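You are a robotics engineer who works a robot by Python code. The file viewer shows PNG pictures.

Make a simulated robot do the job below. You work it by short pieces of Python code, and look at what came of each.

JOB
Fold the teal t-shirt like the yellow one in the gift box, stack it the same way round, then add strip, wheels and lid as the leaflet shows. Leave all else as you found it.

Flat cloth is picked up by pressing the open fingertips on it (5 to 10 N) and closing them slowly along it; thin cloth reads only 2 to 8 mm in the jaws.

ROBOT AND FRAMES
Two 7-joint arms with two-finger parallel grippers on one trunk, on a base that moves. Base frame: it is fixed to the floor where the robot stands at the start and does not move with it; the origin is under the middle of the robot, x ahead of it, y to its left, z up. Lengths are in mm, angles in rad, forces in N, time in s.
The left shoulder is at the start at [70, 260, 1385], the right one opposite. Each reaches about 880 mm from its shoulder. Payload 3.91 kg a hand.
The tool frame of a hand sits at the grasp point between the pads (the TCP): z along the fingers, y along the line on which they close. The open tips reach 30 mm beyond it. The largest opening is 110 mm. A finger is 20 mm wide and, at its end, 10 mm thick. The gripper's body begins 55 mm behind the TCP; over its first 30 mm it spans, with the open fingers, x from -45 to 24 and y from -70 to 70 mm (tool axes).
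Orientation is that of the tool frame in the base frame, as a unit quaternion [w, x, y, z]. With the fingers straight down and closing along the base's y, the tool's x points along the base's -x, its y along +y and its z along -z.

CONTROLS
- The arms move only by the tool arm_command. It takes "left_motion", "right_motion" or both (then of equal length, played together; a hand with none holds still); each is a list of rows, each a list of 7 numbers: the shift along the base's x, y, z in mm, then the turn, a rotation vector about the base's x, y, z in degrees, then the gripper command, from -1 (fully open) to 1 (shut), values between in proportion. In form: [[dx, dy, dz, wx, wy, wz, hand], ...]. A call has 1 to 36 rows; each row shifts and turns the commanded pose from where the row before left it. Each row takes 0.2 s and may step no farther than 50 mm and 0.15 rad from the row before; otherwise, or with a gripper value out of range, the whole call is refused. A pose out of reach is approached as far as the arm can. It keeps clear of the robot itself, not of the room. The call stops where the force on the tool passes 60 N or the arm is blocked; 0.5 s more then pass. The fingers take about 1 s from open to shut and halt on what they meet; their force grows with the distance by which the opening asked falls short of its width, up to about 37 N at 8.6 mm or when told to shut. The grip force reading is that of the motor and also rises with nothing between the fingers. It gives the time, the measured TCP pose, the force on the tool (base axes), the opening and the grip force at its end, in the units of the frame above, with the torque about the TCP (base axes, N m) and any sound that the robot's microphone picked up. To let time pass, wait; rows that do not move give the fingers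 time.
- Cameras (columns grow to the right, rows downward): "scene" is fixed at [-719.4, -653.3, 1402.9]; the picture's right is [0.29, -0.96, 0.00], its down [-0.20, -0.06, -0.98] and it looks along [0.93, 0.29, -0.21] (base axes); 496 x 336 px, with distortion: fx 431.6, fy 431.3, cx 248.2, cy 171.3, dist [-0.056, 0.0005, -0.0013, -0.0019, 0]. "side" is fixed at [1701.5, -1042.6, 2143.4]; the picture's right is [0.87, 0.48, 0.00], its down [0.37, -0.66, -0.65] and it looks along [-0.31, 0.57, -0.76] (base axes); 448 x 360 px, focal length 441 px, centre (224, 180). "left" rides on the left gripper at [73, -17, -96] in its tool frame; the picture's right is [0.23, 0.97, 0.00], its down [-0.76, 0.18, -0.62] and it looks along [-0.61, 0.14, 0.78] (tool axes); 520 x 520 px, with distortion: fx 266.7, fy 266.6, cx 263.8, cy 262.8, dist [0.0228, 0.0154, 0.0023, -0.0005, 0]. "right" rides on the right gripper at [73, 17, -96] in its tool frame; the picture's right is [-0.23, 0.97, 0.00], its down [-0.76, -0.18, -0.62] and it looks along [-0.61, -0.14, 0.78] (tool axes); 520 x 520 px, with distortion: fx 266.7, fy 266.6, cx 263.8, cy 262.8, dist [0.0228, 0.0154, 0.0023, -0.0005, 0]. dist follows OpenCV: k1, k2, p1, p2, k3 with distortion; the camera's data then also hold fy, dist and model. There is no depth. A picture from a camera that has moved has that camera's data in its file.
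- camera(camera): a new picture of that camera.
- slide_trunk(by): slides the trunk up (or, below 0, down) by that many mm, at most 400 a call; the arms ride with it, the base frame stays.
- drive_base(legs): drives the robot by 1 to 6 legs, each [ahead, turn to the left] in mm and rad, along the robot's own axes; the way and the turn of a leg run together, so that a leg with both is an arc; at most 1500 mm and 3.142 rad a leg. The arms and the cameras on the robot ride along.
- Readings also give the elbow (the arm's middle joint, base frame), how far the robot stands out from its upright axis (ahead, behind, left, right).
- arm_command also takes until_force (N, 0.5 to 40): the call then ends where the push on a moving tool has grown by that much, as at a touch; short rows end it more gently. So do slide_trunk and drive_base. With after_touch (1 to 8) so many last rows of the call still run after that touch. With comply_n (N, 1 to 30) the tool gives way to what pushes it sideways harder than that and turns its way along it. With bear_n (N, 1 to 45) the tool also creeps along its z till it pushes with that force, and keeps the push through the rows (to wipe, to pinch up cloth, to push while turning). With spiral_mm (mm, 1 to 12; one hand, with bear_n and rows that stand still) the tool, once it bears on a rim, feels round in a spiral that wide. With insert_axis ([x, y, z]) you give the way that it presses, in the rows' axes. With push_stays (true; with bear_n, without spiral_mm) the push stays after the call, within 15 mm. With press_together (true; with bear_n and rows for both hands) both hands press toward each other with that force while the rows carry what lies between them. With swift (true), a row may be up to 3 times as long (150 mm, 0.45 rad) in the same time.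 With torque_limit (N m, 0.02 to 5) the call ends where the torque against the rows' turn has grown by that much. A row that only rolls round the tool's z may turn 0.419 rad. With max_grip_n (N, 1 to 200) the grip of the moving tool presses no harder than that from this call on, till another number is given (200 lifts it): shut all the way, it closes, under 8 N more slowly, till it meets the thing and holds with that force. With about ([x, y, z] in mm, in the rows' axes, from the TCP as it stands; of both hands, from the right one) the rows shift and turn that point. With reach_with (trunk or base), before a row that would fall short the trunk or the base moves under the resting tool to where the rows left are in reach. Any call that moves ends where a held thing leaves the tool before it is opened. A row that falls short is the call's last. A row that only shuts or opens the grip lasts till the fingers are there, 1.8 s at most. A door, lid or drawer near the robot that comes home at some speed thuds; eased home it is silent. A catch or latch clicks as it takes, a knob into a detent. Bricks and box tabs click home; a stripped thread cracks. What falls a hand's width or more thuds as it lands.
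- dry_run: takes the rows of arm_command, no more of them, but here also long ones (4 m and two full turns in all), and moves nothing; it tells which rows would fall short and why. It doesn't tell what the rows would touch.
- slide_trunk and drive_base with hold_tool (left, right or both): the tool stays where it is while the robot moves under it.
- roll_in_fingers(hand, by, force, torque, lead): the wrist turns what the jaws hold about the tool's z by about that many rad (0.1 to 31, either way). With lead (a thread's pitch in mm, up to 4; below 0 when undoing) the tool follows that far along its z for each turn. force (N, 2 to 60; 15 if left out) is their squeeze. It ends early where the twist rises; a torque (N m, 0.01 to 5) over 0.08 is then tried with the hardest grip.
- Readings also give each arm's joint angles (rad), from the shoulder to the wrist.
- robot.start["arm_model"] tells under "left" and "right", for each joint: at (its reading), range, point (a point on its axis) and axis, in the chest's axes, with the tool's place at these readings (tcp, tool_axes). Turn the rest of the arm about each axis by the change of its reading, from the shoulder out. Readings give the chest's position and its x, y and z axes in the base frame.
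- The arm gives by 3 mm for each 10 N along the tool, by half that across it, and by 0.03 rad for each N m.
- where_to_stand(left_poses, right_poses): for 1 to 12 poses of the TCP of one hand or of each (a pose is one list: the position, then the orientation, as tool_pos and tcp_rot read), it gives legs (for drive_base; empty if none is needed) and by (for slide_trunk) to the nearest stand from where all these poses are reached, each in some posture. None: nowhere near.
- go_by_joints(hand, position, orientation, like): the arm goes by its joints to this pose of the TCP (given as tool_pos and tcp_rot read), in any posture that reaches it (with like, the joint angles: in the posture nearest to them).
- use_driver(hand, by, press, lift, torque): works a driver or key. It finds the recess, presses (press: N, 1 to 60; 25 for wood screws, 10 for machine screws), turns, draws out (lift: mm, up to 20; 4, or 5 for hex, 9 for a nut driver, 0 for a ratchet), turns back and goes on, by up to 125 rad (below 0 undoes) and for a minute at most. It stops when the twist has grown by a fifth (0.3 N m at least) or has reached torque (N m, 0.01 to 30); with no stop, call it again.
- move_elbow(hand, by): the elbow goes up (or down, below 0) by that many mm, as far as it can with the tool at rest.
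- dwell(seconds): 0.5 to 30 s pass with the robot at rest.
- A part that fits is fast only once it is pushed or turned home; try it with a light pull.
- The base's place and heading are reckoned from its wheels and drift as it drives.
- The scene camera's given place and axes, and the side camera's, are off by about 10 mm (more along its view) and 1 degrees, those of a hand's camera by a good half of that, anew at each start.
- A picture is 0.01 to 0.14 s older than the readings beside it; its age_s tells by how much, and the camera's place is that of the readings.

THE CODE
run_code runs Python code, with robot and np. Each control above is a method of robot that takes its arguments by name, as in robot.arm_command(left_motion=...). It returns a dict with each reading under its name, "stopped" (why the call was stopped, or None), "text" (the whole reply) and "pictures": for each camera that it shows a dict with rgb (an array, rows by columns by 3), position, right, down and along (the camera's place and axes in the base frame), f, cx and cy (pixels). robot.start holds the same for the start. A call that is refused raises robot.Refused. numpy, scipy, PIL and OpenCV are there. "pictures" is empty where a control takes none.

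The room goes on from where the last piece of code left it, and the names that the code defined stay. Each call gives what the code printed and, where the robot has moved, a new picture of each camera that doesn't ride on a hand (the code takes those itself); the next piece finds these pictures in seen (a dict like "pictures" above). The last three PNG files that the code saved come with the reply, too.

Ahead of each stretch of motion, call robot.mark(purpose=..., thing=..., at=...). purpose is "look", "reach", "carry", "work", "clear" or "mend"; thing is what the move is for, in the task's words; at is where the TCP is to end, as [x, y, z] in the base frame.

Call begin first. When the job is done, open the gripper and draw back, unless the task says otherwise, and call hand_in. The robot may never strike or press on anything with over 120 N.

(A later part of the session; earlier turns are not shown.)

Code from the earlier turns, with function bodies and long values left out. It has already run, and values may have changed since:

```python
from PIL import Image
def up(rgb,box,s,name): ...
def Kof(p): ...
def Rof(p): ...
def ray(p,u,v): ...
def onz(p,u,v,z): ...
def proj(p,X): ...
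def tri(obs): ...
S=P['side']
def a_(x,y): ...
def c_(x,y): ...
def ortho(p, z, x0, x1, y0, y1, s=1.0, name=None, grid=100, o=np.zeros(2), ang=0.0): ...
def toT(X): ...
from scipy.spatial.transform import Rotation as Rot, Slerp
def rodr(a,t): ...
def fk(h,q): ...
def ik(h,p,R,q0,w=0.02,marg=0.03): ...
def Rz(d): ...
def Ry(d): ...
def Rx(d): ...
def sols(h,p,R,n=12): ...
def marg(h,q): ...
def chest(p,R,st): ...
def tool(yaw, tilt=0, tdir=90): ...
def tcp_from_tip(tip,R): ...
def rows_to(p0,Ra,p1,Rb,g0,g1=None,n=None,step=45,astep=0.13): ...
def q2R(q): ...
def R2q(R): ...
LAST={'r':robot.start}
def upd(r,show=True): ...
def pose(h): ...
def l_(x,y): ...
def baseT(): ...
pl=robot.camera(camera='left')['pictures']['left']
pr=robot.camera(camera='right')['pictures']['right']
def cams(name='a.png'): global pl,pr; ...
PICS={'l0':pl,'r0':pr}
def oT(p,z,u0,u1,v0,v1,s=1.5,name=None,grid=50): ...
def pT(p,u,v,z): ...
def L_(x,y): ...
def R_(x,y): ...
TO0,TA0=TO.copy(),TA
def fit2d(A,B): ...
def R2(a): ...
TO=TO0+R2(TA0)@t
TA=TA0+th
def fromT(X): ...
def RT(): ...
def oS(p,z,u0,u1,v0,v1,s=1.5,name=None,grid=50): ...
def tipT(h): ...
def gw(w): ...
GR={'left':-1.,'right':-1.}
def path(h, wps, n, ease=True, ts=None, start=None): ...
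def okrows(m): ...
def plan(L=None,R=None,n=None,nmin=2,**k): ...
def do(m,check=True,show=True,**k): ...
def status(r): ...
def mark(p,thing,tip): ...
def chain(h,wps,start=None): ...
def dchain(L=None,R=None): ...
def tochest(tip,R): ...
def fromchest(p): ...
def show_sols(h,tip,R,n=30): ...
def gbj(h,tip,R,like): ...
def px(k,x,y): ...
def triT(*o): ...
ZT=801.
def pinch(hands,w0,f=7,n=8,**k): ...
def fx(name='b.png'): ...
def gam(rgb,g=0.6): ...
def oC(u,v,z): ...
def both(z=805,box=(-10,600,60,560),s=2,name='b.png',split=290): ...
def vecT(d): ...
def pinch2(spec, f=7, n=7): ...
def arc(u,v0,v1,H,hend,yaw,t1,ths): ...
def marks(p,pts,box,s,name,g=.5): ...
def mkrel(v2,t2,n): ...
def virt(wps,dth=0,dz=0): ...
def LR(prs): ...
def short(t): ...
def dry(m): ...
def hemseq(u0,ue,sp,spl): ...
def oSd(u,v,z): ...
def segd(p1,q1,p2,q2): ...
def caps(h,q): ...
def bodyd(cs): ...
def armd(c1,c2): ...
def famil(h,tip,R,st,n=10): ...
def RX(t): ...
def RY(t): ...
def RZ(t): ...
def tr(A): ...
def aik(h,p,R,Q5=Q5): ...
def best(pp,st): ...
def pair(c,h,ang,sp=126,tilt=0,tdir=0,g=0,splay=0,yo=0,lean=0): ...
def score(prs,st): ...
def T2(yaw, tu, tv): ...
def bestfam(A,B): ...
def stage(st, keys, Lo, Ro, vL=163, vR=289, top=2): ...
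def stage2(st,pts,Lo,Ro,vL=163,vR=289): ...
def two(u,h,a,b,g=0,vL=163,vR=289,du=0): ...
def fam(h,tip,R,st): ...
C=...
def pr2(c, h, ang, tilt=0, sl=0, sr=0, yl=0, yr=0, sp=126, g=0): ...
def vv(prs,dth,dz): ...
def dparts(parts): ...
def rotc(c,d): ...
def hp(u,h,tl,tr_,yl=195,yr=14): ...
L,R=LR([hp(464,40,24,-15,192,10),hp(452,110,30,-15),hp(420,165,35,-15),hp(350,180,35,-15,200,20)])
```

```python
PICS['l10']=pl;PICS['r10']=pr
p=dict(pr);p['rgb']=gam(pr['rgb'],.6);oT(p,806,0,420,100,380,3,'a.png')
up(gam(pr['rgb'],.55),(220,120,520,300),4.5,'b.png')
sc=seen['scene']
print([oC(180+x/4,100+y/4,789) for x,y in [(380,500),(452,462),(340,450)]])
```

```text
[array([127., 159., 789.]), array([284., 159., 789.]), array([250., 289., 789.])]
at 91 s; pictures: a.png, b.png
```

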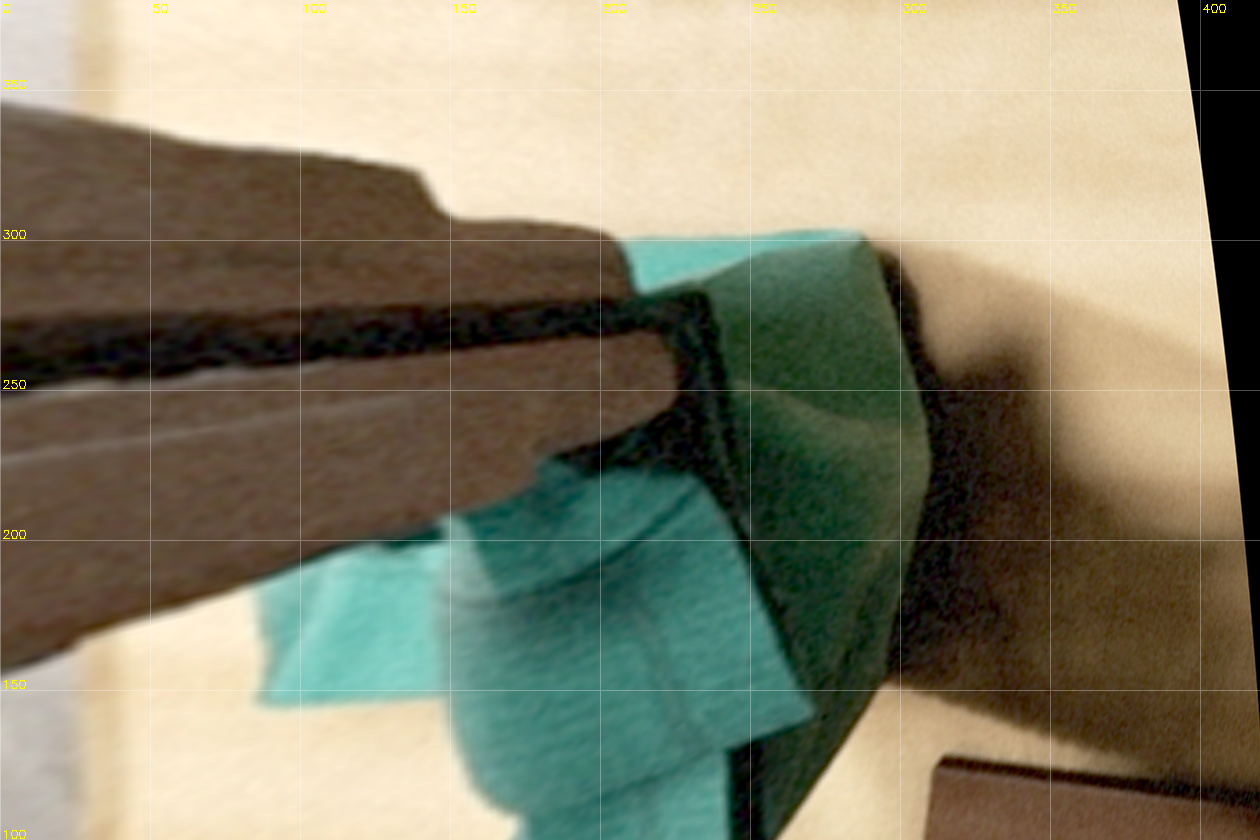

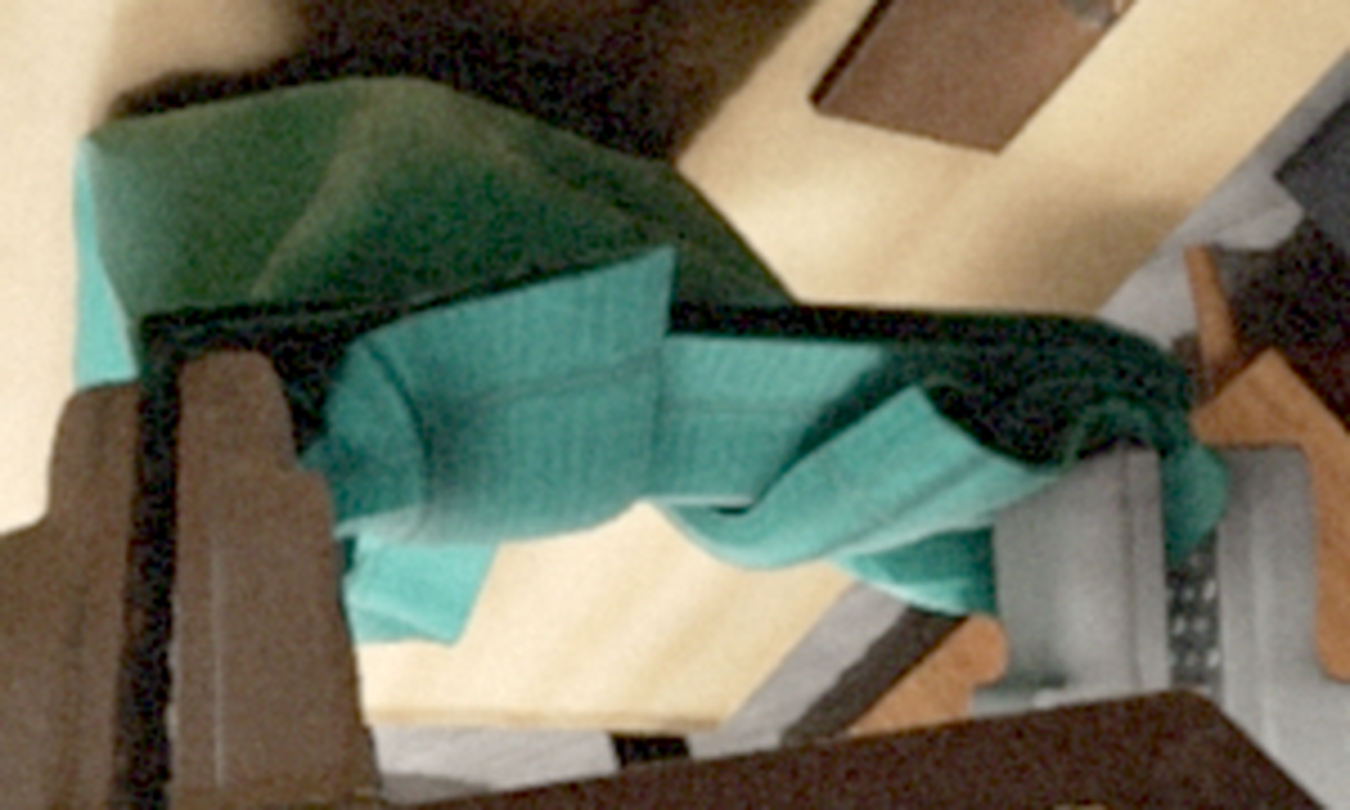

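```python
def hp(u,h,tl,tr_,yl=200,yr=20,g=1): return (np.array([u+3,165,ZT+h]),T2(yl,tl,5),g),(np.array([u-3,289,ZT+h]),T2(yr,tr_,-5),g)
for hd,dz,trr in((118,0,-15),(124,0,-15),(124,0,-5),(124,-50,0)):
    d=hd-92.8;uf=262
    B=[hp(350,175,35,-15),hp(270,175,35,-15),hp(170,125,35,trr),hp(88,25,35,trr),hp(80,90,30,trr),
       pr2((uf,226),70,90,0,15,0,-15,-10),pr2((uf,226),5,90,8,12,0,-10,-10),pr2((uf-40,240),130,88,6,15,0,-15,-10),pr2((uf-60,260),250,65,15,15,3,-10,-5),pr2(rotc((700,205),hd-50),390,0,35,8,8)]
    print(hd,dz,trr);dparts([(B,d,dz)])
```

```text
118 0 -15
dry: 10 rows; every row is in reach
124 0 -15
dry: 10 rows; every row is in reach
124 0 -5
dry: 10 rows; every row is in reach
124 -50 0
dry: 10 rows; every row is in reach
at 91 s; pictures: scene, side
```

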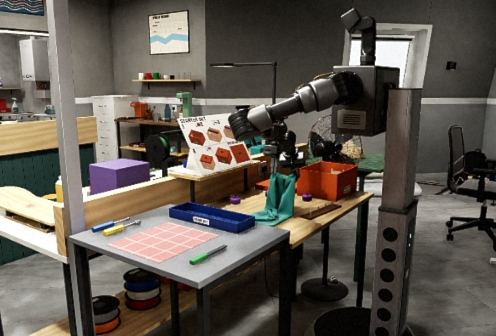

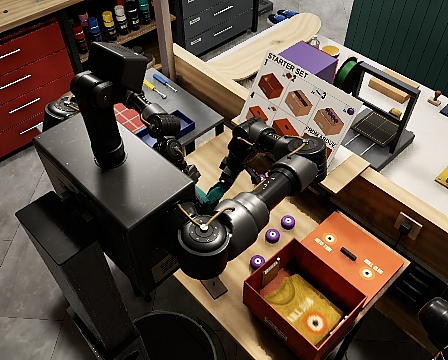

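```python
d=120-92.8
B=[hp(350,175,35,-15),hp(270,175,30,-15),hp(170,125,22,-10),hp(88,25,16,-5),hp(80,90,14,-5)]
if dparts([(B,d,0)]):
    r=upd(robot.drive_base(legs=[[0,float(np.radians(d))]],hold_tool='both'),False);status(r)
    cams();fx()
```

```text
dry: 5 rows; right hand would fall short: row 4, 5 (row 4: joint 2, 3 at its end; short by 12.0 mm and 0.017 rad; other posture)
at 91 s; pictures: scene, side
```

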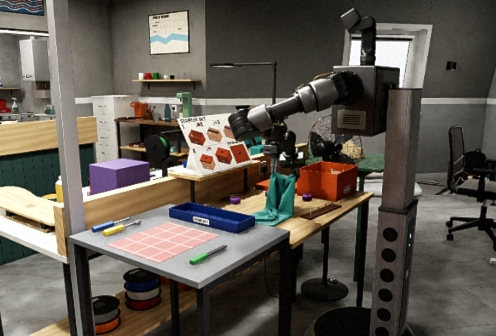

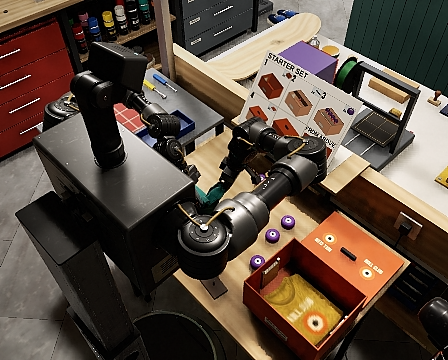

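```python
d=125-92.8
B=[hp(350,175,35,-15),hp(270,175,30,-15),hp(170,125,22,-10),hp(85,25,16,-6),hp(80,90,14,-8)]
if dparts([(B,d,0)]):
    r=upd(robot.drive_base(legs=[[0,float(np.radians(d))]],hold_tool='both'),False);status(r)
    cams();fx()
```

```text
dry: 5 rows; every row is in reach
t 96.9 stopped: None base [ 427.9 -164.9  124.7] chest z 1383.6
  left tip [353.7 165.1 976.3] F_T [ 0.5  1.3 -0.6] w 4.0 g 28.1 q [ 1.23  0.07 -1.75  1.81 -0.86 -0.14  1.35]
  right tip [347.8 290.1 976.6] F_T [-0.1 -1.2  0.2] w 3.4 g 36.7 q [ 1.45  0.72 -1.91  2.13 -0.96 -0.32  1.54]
at 97 s; pictures: scene, side, a.png, b.png
```

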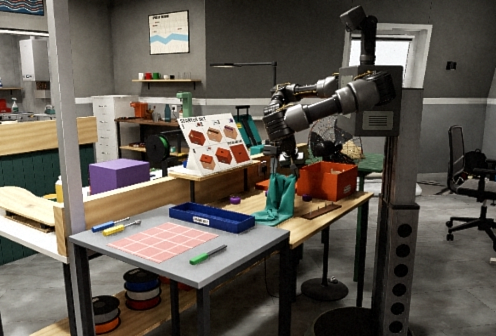

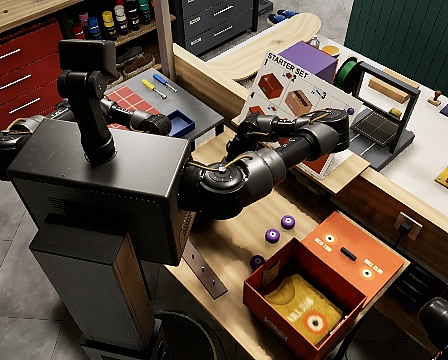

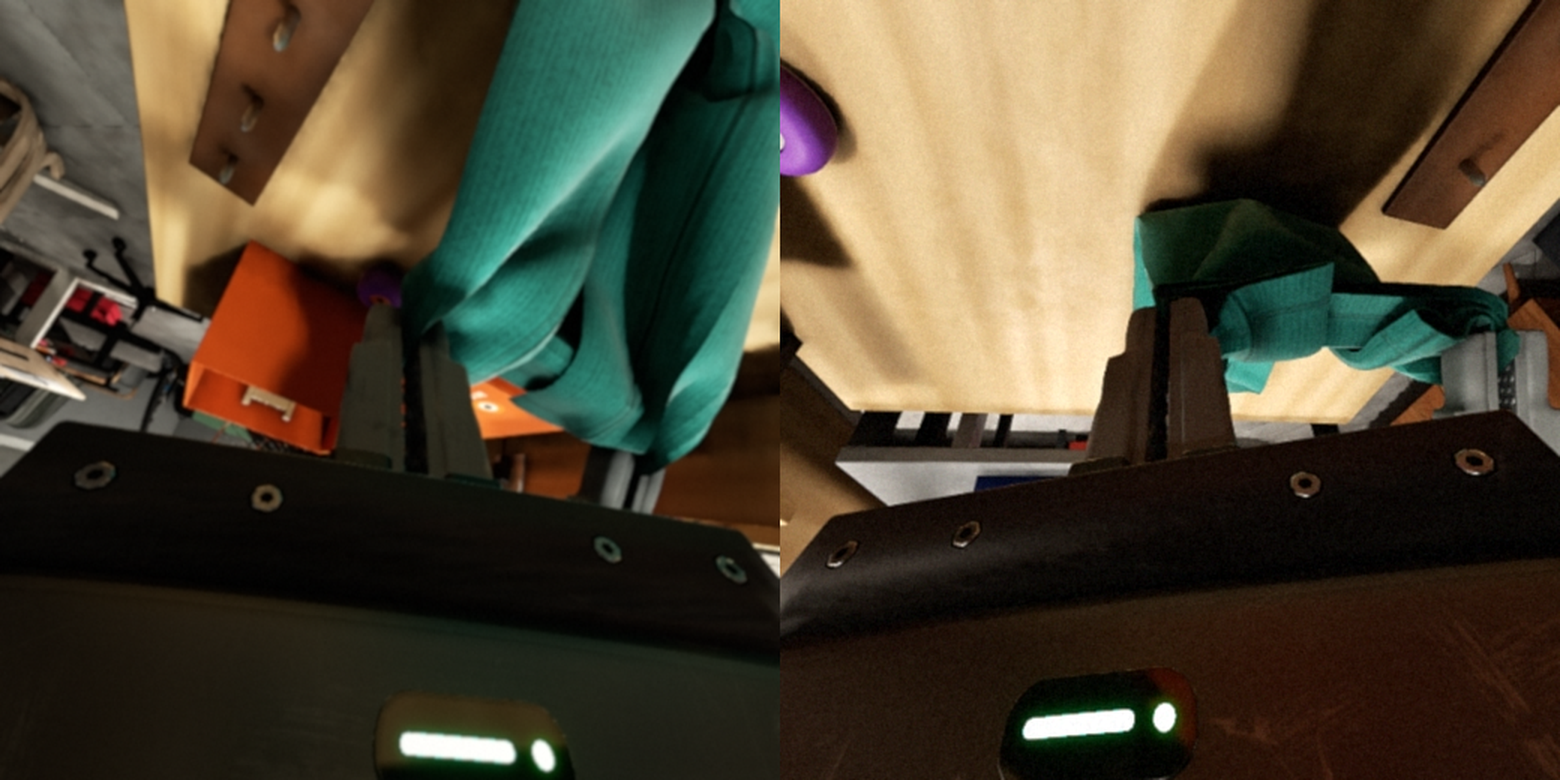

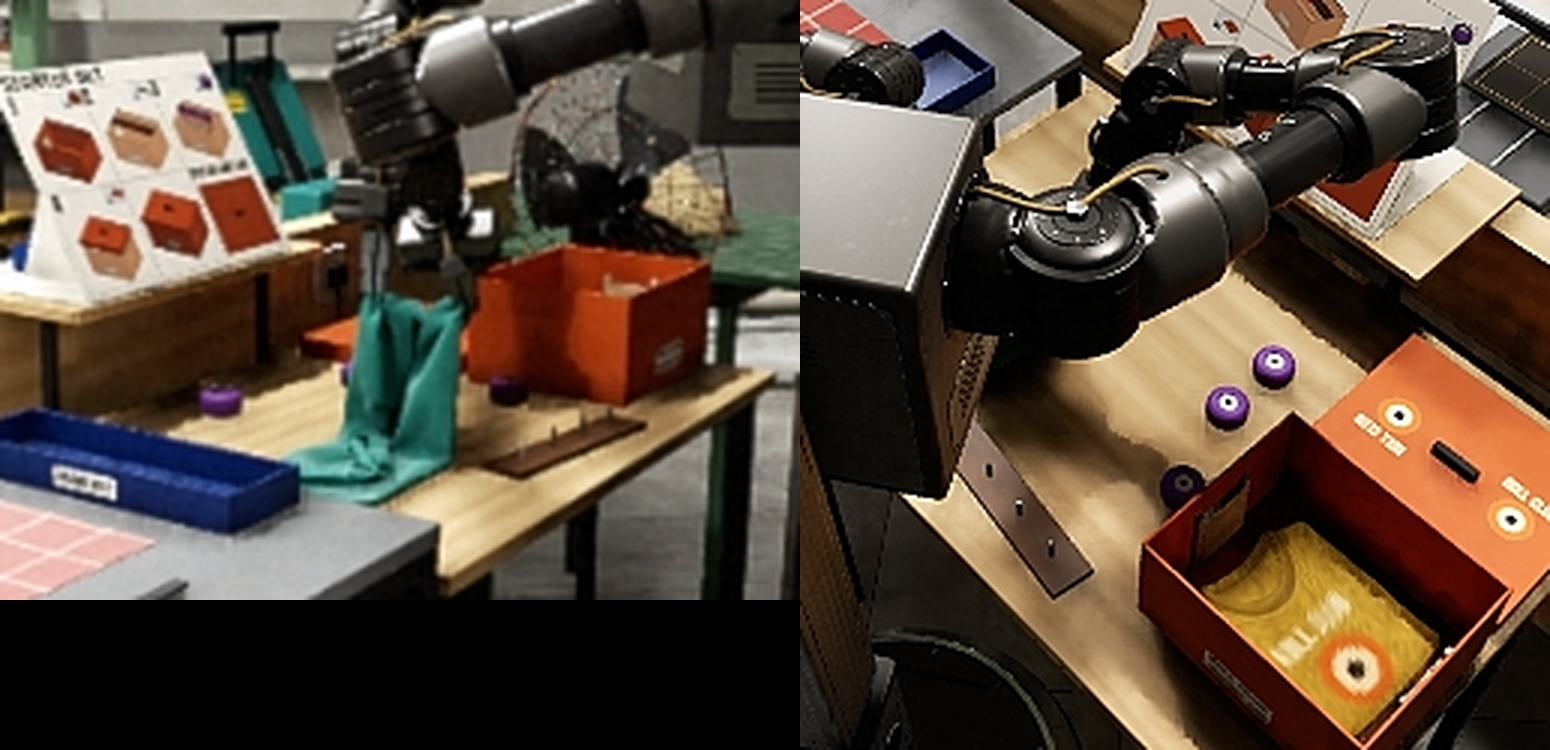

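```python
L,R=LR([hp(280,176,30,-15),hp(200,142,25,-11),hp(140,88,20,-8),hp(104,36,17,-6)])
r=do(plan(L=L,R=R,n=13));cams();PICS['l11']=pl;PICS['r11']=pr
p=dict(pl);p['rgb']=gam(pl['rgb'],.7);A=oT(p,807,-20,330,100,360,2.2);p=dict(pr);p['rgb']=gam(pr['rgb'],.6);B=oT(p,807,-20,330,100,360,2.2);Image.fromarray(np.hstack([A,B])).save('b.png');fx('c.png');
```

```text
dry: 13 rows; every row is in reach
t 100.0 stopped: None base [ 427.9 -164.9  124.7] chest z 1384.6
  left tip [106.5 164.3 836.4] F_T [0.5 1.  0.1] w 4.0 g 28.3 q [ 1.19  0.32 -1.94  1.47 -0.82 -0.09  0.84]
  right tip [101.3 288.4 836.4] F_T [-0.2 -1.1  0.4] w 3.4 g 37.1 q [ 1.22 -0.18 -2.03  0.71 -0.95  0.14  1.24]
at 100 s; pictures: scene, side, a.png, b.png, c.png
```

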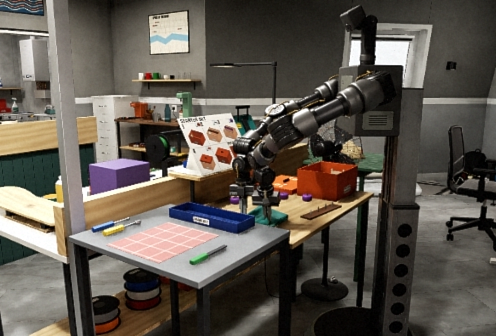

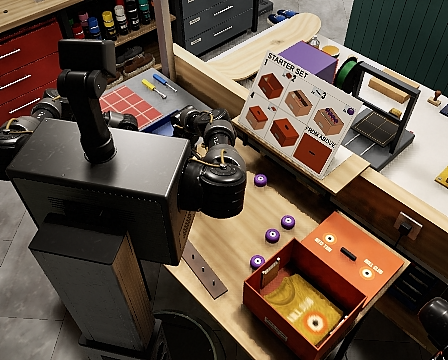

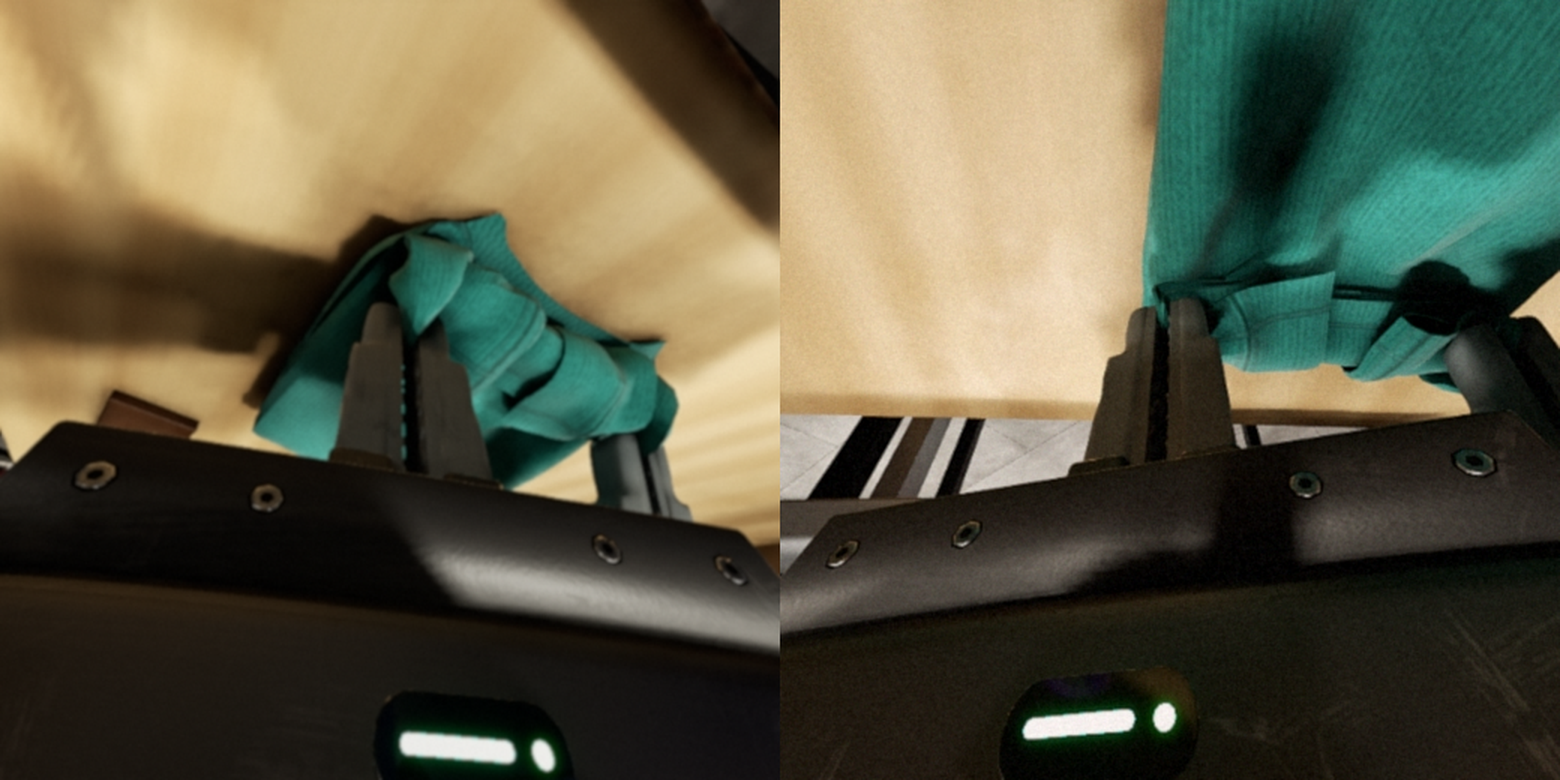

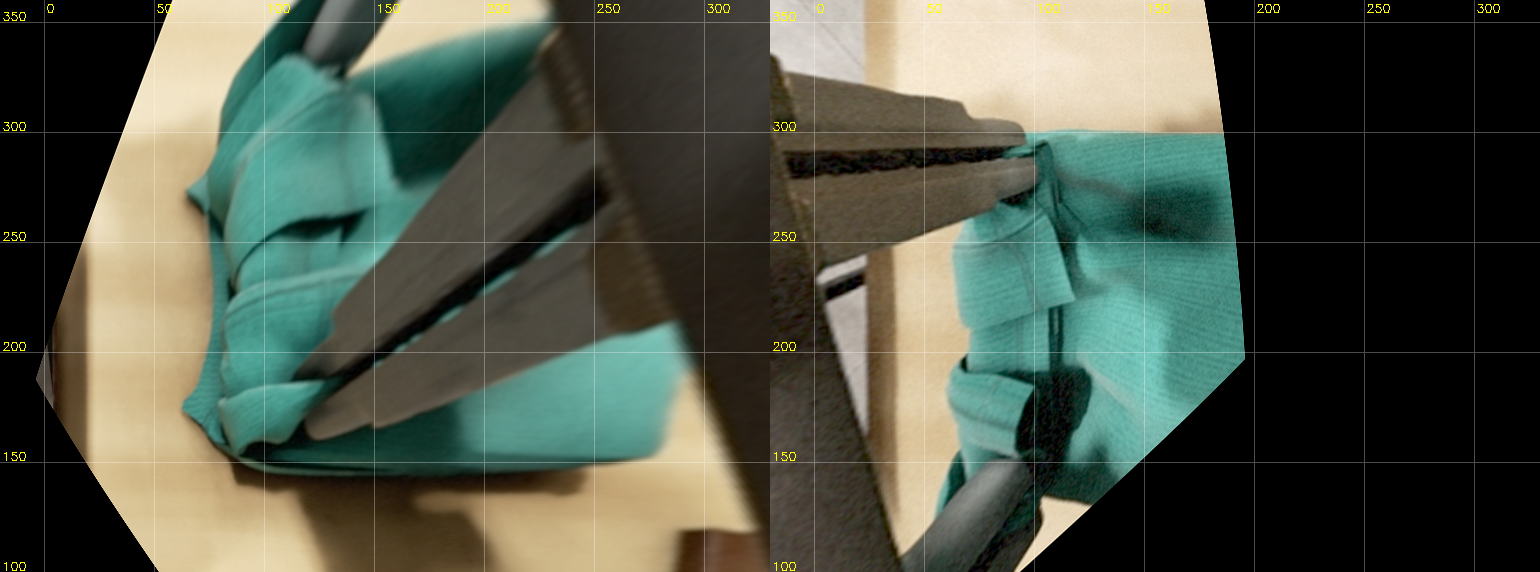

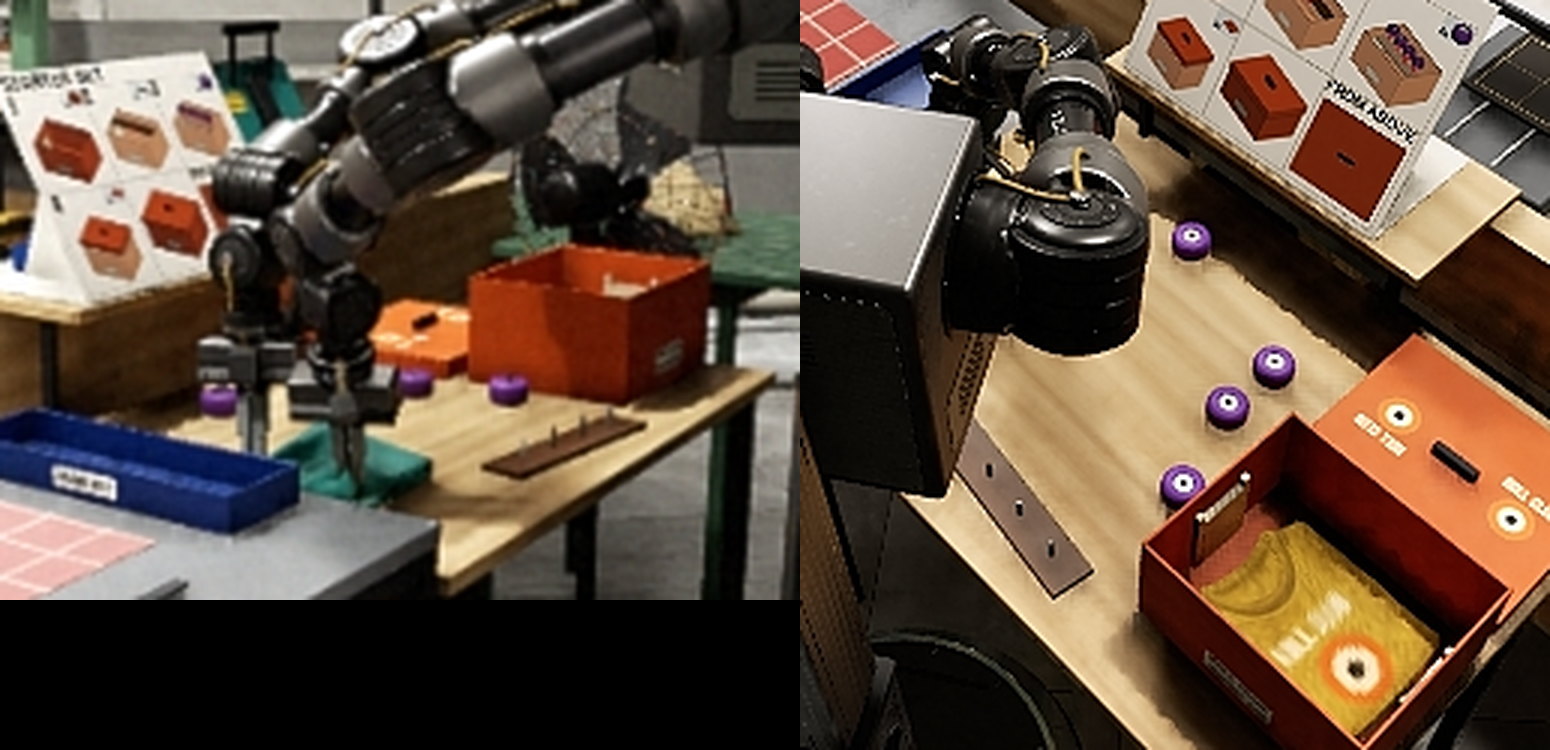

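```python
# calibrate the fixed cameras into the present table frame from things measured with the hand cameras
from scipy.optimize import least_squares
def refit(p,uv,X,w=1.0):
    X=np.array([fromT(x) for x in X]);uv=np.array(uv,float)
    # start: given camera, moved by the frame change
    A=Rz(np.degrees(TA-TA0));pos=np.r_[TO+R2(TA-TA0)@(np.array(p['position'][:2])-TO0),p['position'][2]+14];Rc=Rof(p)@A.T
    def mk(x):
        q=dict(p);R=Rc@Rot.from_rotvec(x[:3]).as_matrix().T;q['right'],q['down'],q['along']=R;q['position']=pos+x[3:];return q
    s=least_squares(lambda x:np.r_[(proj(mk(x),X)-uv).ravel()/0.4,x[:3]/0.025,x[3:]/20],np.zeros(6));print(s.x.round(3),(proj(mk(s.x),X)-uv).round(1).tolist());return mk(s.x)
def au(x,y): return a_(x,y)[1:]
def cu(x,y): return c_(x,y)[1:]
pts={'tipN':(28.6,246,803),'tipF':(27.5,354,803),'logo':(209,299.5,803),'armpit':(214,468,803),'hemF':(483.8,466.4,803),'hemN':(486,131,803),'w2':(535,431,829),'w3':(537,347,829)}
SC=refit(S,[au(301,186),au(383,131),au(457,255),au(588,173),au(776,322),au(520,532),au(792,361),au(731,415)],list(pts.values()))
CC=refit(C,[cu(548,487),cu(822,538),cu(535,577)],[pts['hemF'],pts['hemN'],pts['logo']])
def sT(x,y,z): return toT(onz(SC,*au(x,y),z)).round(1)
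def triS(*o): X,e=tri(o);return toT(X).round(1),e
print('box corners',[triS((SC,*au(*a)),(CC,*cu(*c))) for a,c in[((618,605),(937,375)),((910,878),(1037,328)),((820,432),(738,347)),((1107,668),(862,307))]])
print('r0 corner',triS((SC,*au(820,432)),px('r0',1156,308)))
def yu(x,y): return (250+(x+.5)/10-.5,255+(y+.5)/10-.5)
print('yellow collar tip',triS((SC,*yu(352,222)),px('r0',1297,157)), 'shoulder',triS((SC,*yu(460,185)),px('r0',1250,136)))
for z in (815,825): print(z,[toT(onz(SC,*yu(*a),z)).round()[:2].tolist() for a in[(352,222),(138,410),(655,680),(460,185),(915,600),(930,570),(650,895)]])
print('fold near corner',triS(px('l11',253,430),(CC,180+432/4-.4,100+468/4-.4)))
for z in (803,810,817): print(z,pT(*px('l11',253,430),z),pT(*px('l11',500,212),z),pT(*px('l11',664,341),z))
```

```text
[  0.004   0.012   0.012  35.444 -23.167   6.65 ] [[0.6, -0.5], [0.2, 0.1], [0.1, 0.0], [-1.3, -0.3], [-0.2, 0.6], [-0.1, 0.6], [0.3, -0.1], [0.4, -0.5]]
Traceback (most recent call last):
  File "code59", line 15, in <module>
    CC=refit(C,[cu(548,487),cu(822,538),cu(535,577)],[pts['hemF'],pts['hemN'],pts['logo']])
  File "code59", line 7, in refit
    A=Rz(np.degrees(TA-TA0));pos=np.r_[TO+R2(TA-TA0)@(np.array(p['position'][:2])-TO0),p['position'][2]+14];Rc=Rof(p)@A.T
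                                                               ~^^^^^^^^^^^^
IndexError: only integers, slices (`:`), ellipsis (`...`), numpy.newaxis (`None`) and integer or boolean arrays are valid indices
at 100 s; pictures: none, as the robot has not moved
```

```python
C0=robot.start['pictures']['scene']
CC=refit(C0,[cu(548,487),cu(822,538),cu(535,577)],[pts['hemF'],pts['hemN'],pts['logo']])
def triS(*o): X,e=tri(o);return toT(X).round(1).tolist(),e
print('box corners',[triS((SC,*au(*a)),(CC,*cu(*c))) for a,c in[((618,605),(937,375)),((910,878),(1037,328)),((820,432),(738,347)),((1107,668),(862,307))]])
print('r0 corner',triS((SC,*au(820,432)),px('r0',1156,308)))
def yu(x,y): return (250+(x+.5)/10-.5,255+(y+.5)/10-.5)
print('yellow collar tip',triS((SC,*yu(352,222)),px('r0',1297,157)), 'shoulder',triS((SC,*yu(460,185)),px('r0',1250,136)))
for z in (815,825): print(z,[toT(onz(SC,*yu(*a),z)).round()[:2].tolist() for a in[(352,222),(138,410),(655,680),(460,185),(915,600),(930,570),(650,895)]])
print('fold near corner',triS(px('l11',253,430),(CC,180+432/4-.4,100+468/4-.4)))
for z in (803,810,817): print(z,pT(*px('l11',253,430),z),pT(*px('l11',500,212),z),pT(*px('l11',664,341),z))
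```

```text
[ -0.005  -0.005  -0.001 -47.788 -14.293  11.777] [[-0.5, -0.1], [0.8, 0.0], [-0.3, 0.0]]
box corners [([647.2, 88.7, 947.8], [0.1, 0.1]), ([931.5, 87.9, 952.4], [0.2, 0.1]), ([647.2, 321.5, 947.9], [0.4, 0.3]), ([932.8, 310.9, 953.2], [1.1, 0.5])]
r0 corner ([648.6, 318.7, 951.2], [0.2, 1.1])
yellow collar tip ([676.2, 259.1, 802.0], [0.6, 2.3]) shoulder ([696.2, 287.2, 819.8], [1.0, 3.8])
815 [[682.0, 253.0], [681.0, 150.0], [856.0, 203.0], [698.0, 291.0], [895.0, 284.0], [892.0, 296.0], [898.0, 149.0]]
825 [[685.0, 248.0], [684.0, 146.0], [858.0, 199.0], [701.0, 286.0], [897.0, 279.0], [894.0, 291.0], [900.0, 145.0]]
fold near corner ([246.5, 149.5, 816.9], [4.4, 0.9])
803 [284.1 154.  803. ] [ 63.6 176.  803. ] [ 65.9 278.3 803. ]
810 [269.6 151.8 810. ] [ 60.9 172.7 810. ] [ 63.  269.5 810. ]
817 [255.2 149.7 817. ] [ 58.1 169.3 817. ] [ 60.1 260.7 817. ]
at 100 s; pictures: none, as the robot has not moved
```

```python
mark('mend','teal t-shirt: set the fold to the yellow one\'s length',[150,165,ZT+32])
L,R=LR([hp(140,90,20,-8),hp(215,140,25,-10),hp(255,150,28,-10),hp(215,125,28,-6),hp(175,80,28,-2),hp(150,34,28,2)])
r=do(plan(L=L,R=R,n=16));cams();PICS['l12']=pl;PICS['r12']=pr
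p=dict(pl);p['rgb']=gam(pl['rgb'],.7);A=oT(p,812,-20,330,100,360,2.2);p=dict(pr);p['rgb']=gam(pr['rgb'],.6);B=oT(p,812,-20,330,100,360,2.2);Image.fromarray(np.hstack([A,B])).save('b.png');fx('c.png');
```

```text
dry: 16 rows; every row is in reach
t 103.7 stopped: None base [ 427.9 -164.9  124.7] chest z 1383.6
  left tip [153.2 165.7 835. ] F_T [ 0.4  1.3 -0.1] w 4.0 g 28.1 q [ 1.13  0.32 -1.89  1.43 -0.75  0.05  0.8 ]
  right tip [146.4 290.1 835.5] F_T [-0.  -1.4  0.1] w 3.4 g 37.1 q [ 1.23 -0.16 -2.06  0.75 -1.07  0.16  1.26]
at 104 s; pictures: scene, side, a.png, b.png, c.png
```

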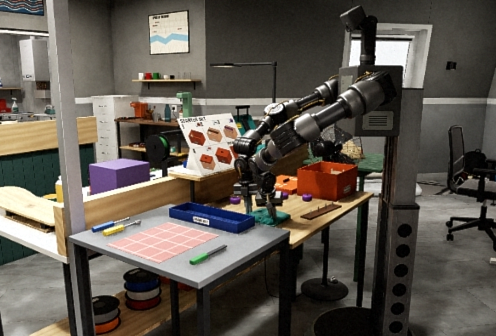

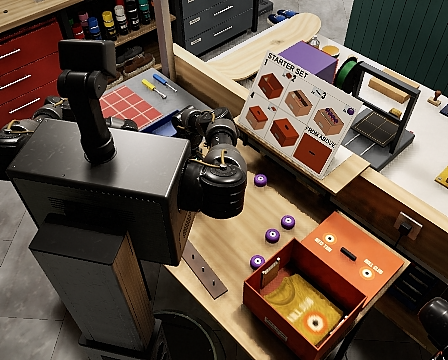

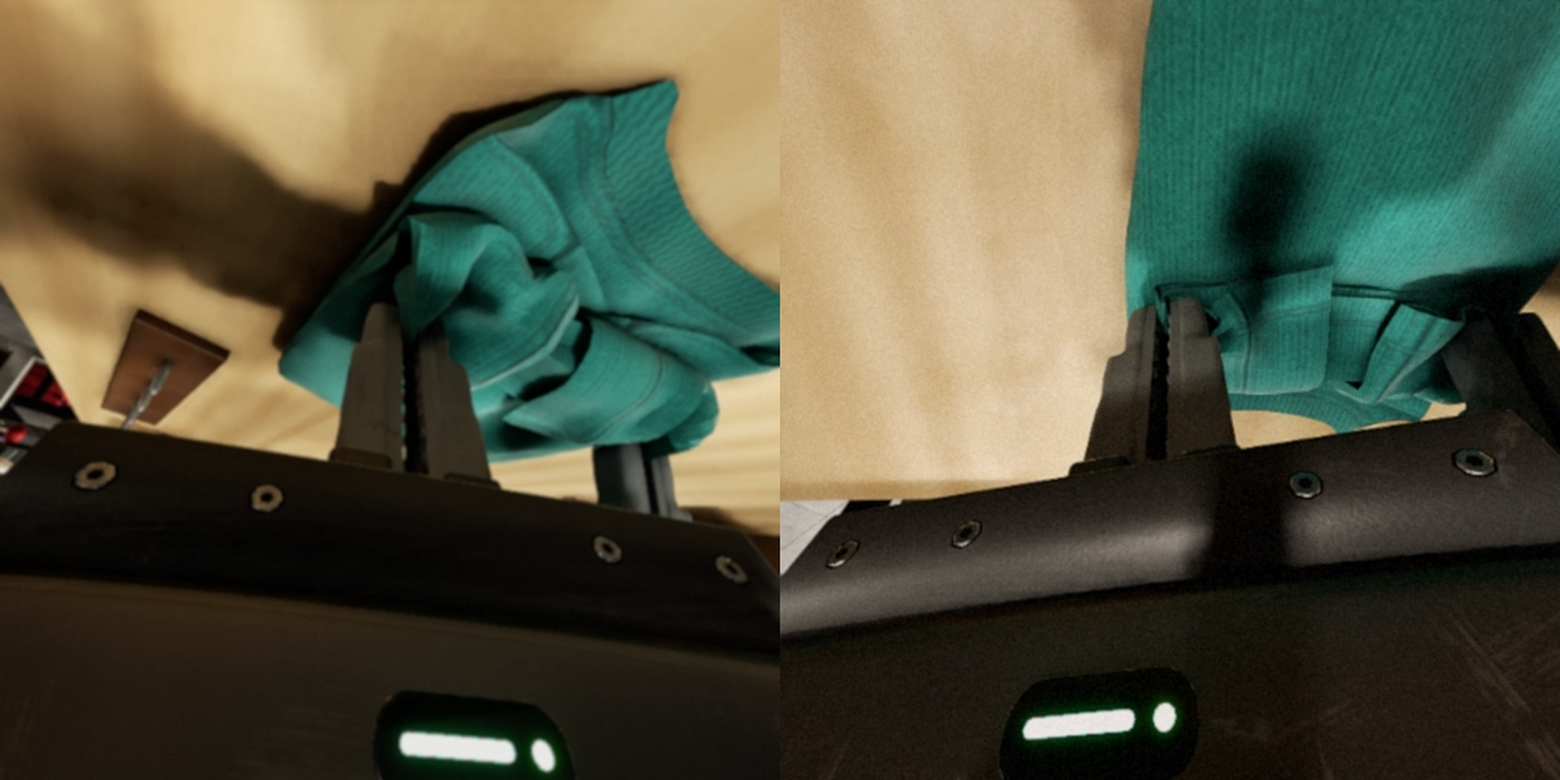

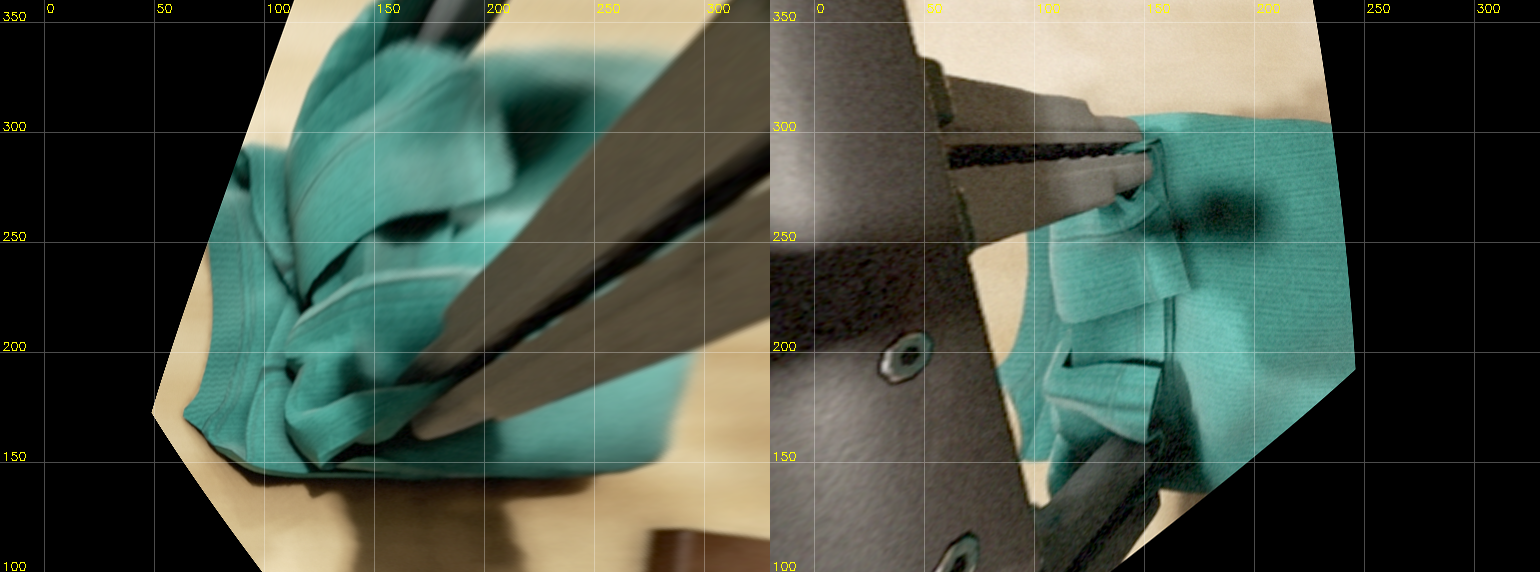

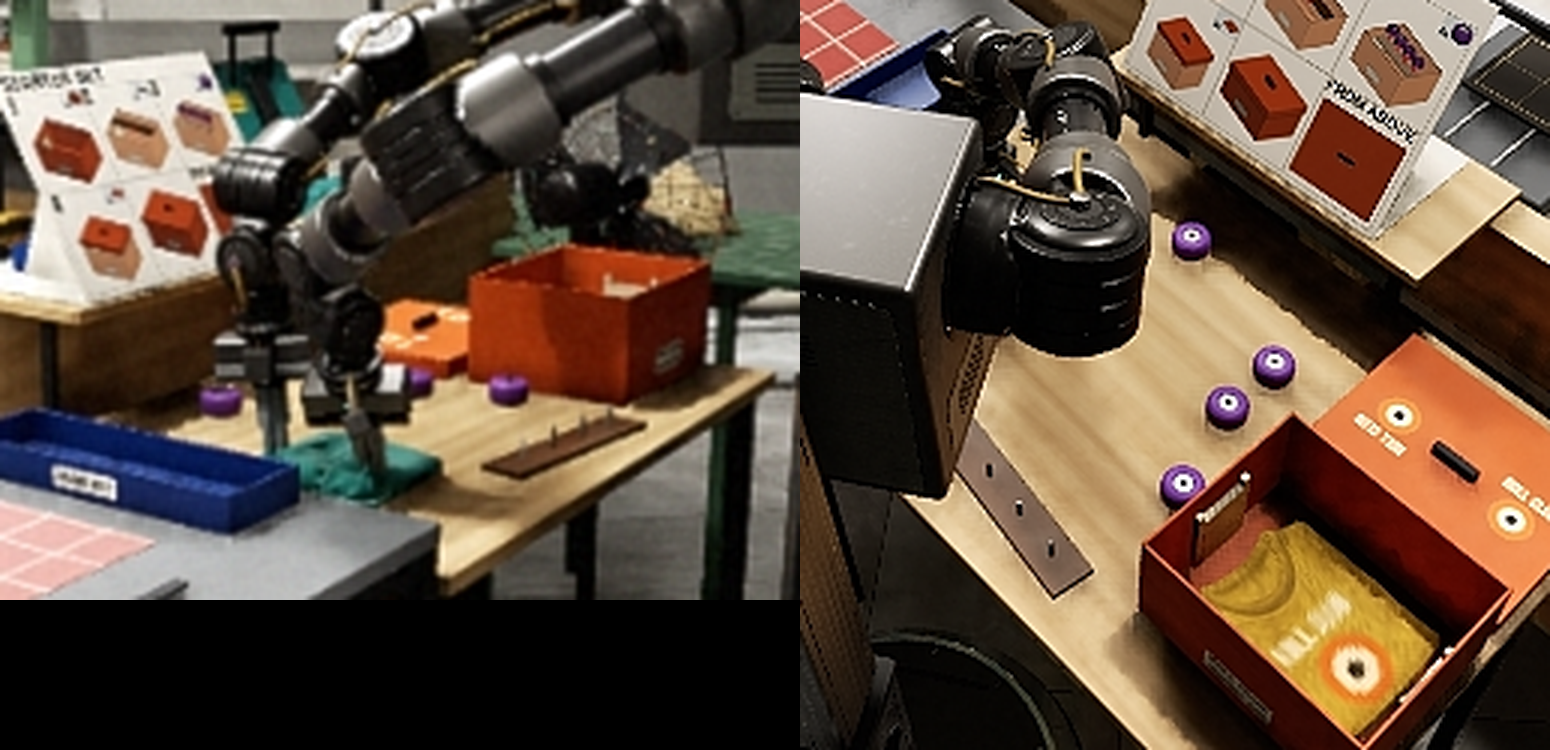

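```python
g1=gw(30);g0=gw(42)
mark('clear','teal t-shirt: let go of the hem',[140,165,ZT+70])
def seqrel():
    a=hp(140,75,22,0,g=g1);b=pr2((200,228),140,90,-8,10,3,-45,-45,sp=140,g=g0);c=pr2((255,228),140,90,0,12,2,-20,-15,sp=130,g=g0)
    return LR([a,b,c])
L,R=seqrel()
if dry(plan(L=L,R=R,n=14)):
    op=[[0,0,0,0,0,0,gw(16)],vecT([-2,0,2])+[0,0,0,gw(24)],vecT([-3,0,4])+[0,0,0,g1]]
    r=do(dict(left_motion=op,right_motion=op),check=False,show=False)
    mark('reach','folded teal t-shirt: fold edge',[270,165,ZT])
    r=do(plan(L=L,R=R,n=14),check=False);cams();PICS['l13']=pl;PICS['r13']=pr
    p=dict(pl);p['rgb']=gam(pl['rgb'],.7);A=oT(p,815,20,350,100,360,2.3);p=dict(pr);p['rgb']=gam(pr['rgb'],.6);B=oT(p,815,20,350,100,360,2.3);Image.fromarray(np.hstack([A,B])).save('b.png');fx('c.png');
```

```text
dry: 14 rows; every row is in reach
t 113.0 stopped: None base [ 427.9 -164.9  124.7] chest z 1383.3
  left tip [255.2 162.6 940.3] F_T [ 0.3 -0.3  0. ] w 43.0 g 0.0 q [ 1.39 -0.13 -1.96  1.87 -1.23 -0.48  2.6 ]
  right tip [255.3 293.8 941.2] F_T [-0.  -0.2 -0.3] w 42.2 g 0.1 q [ 1.54  0.23 -2.1   1.7  -1.03 -0.06  0.74]
at 113 s; pictures: scene, side, a.png, b.png, c.png
```

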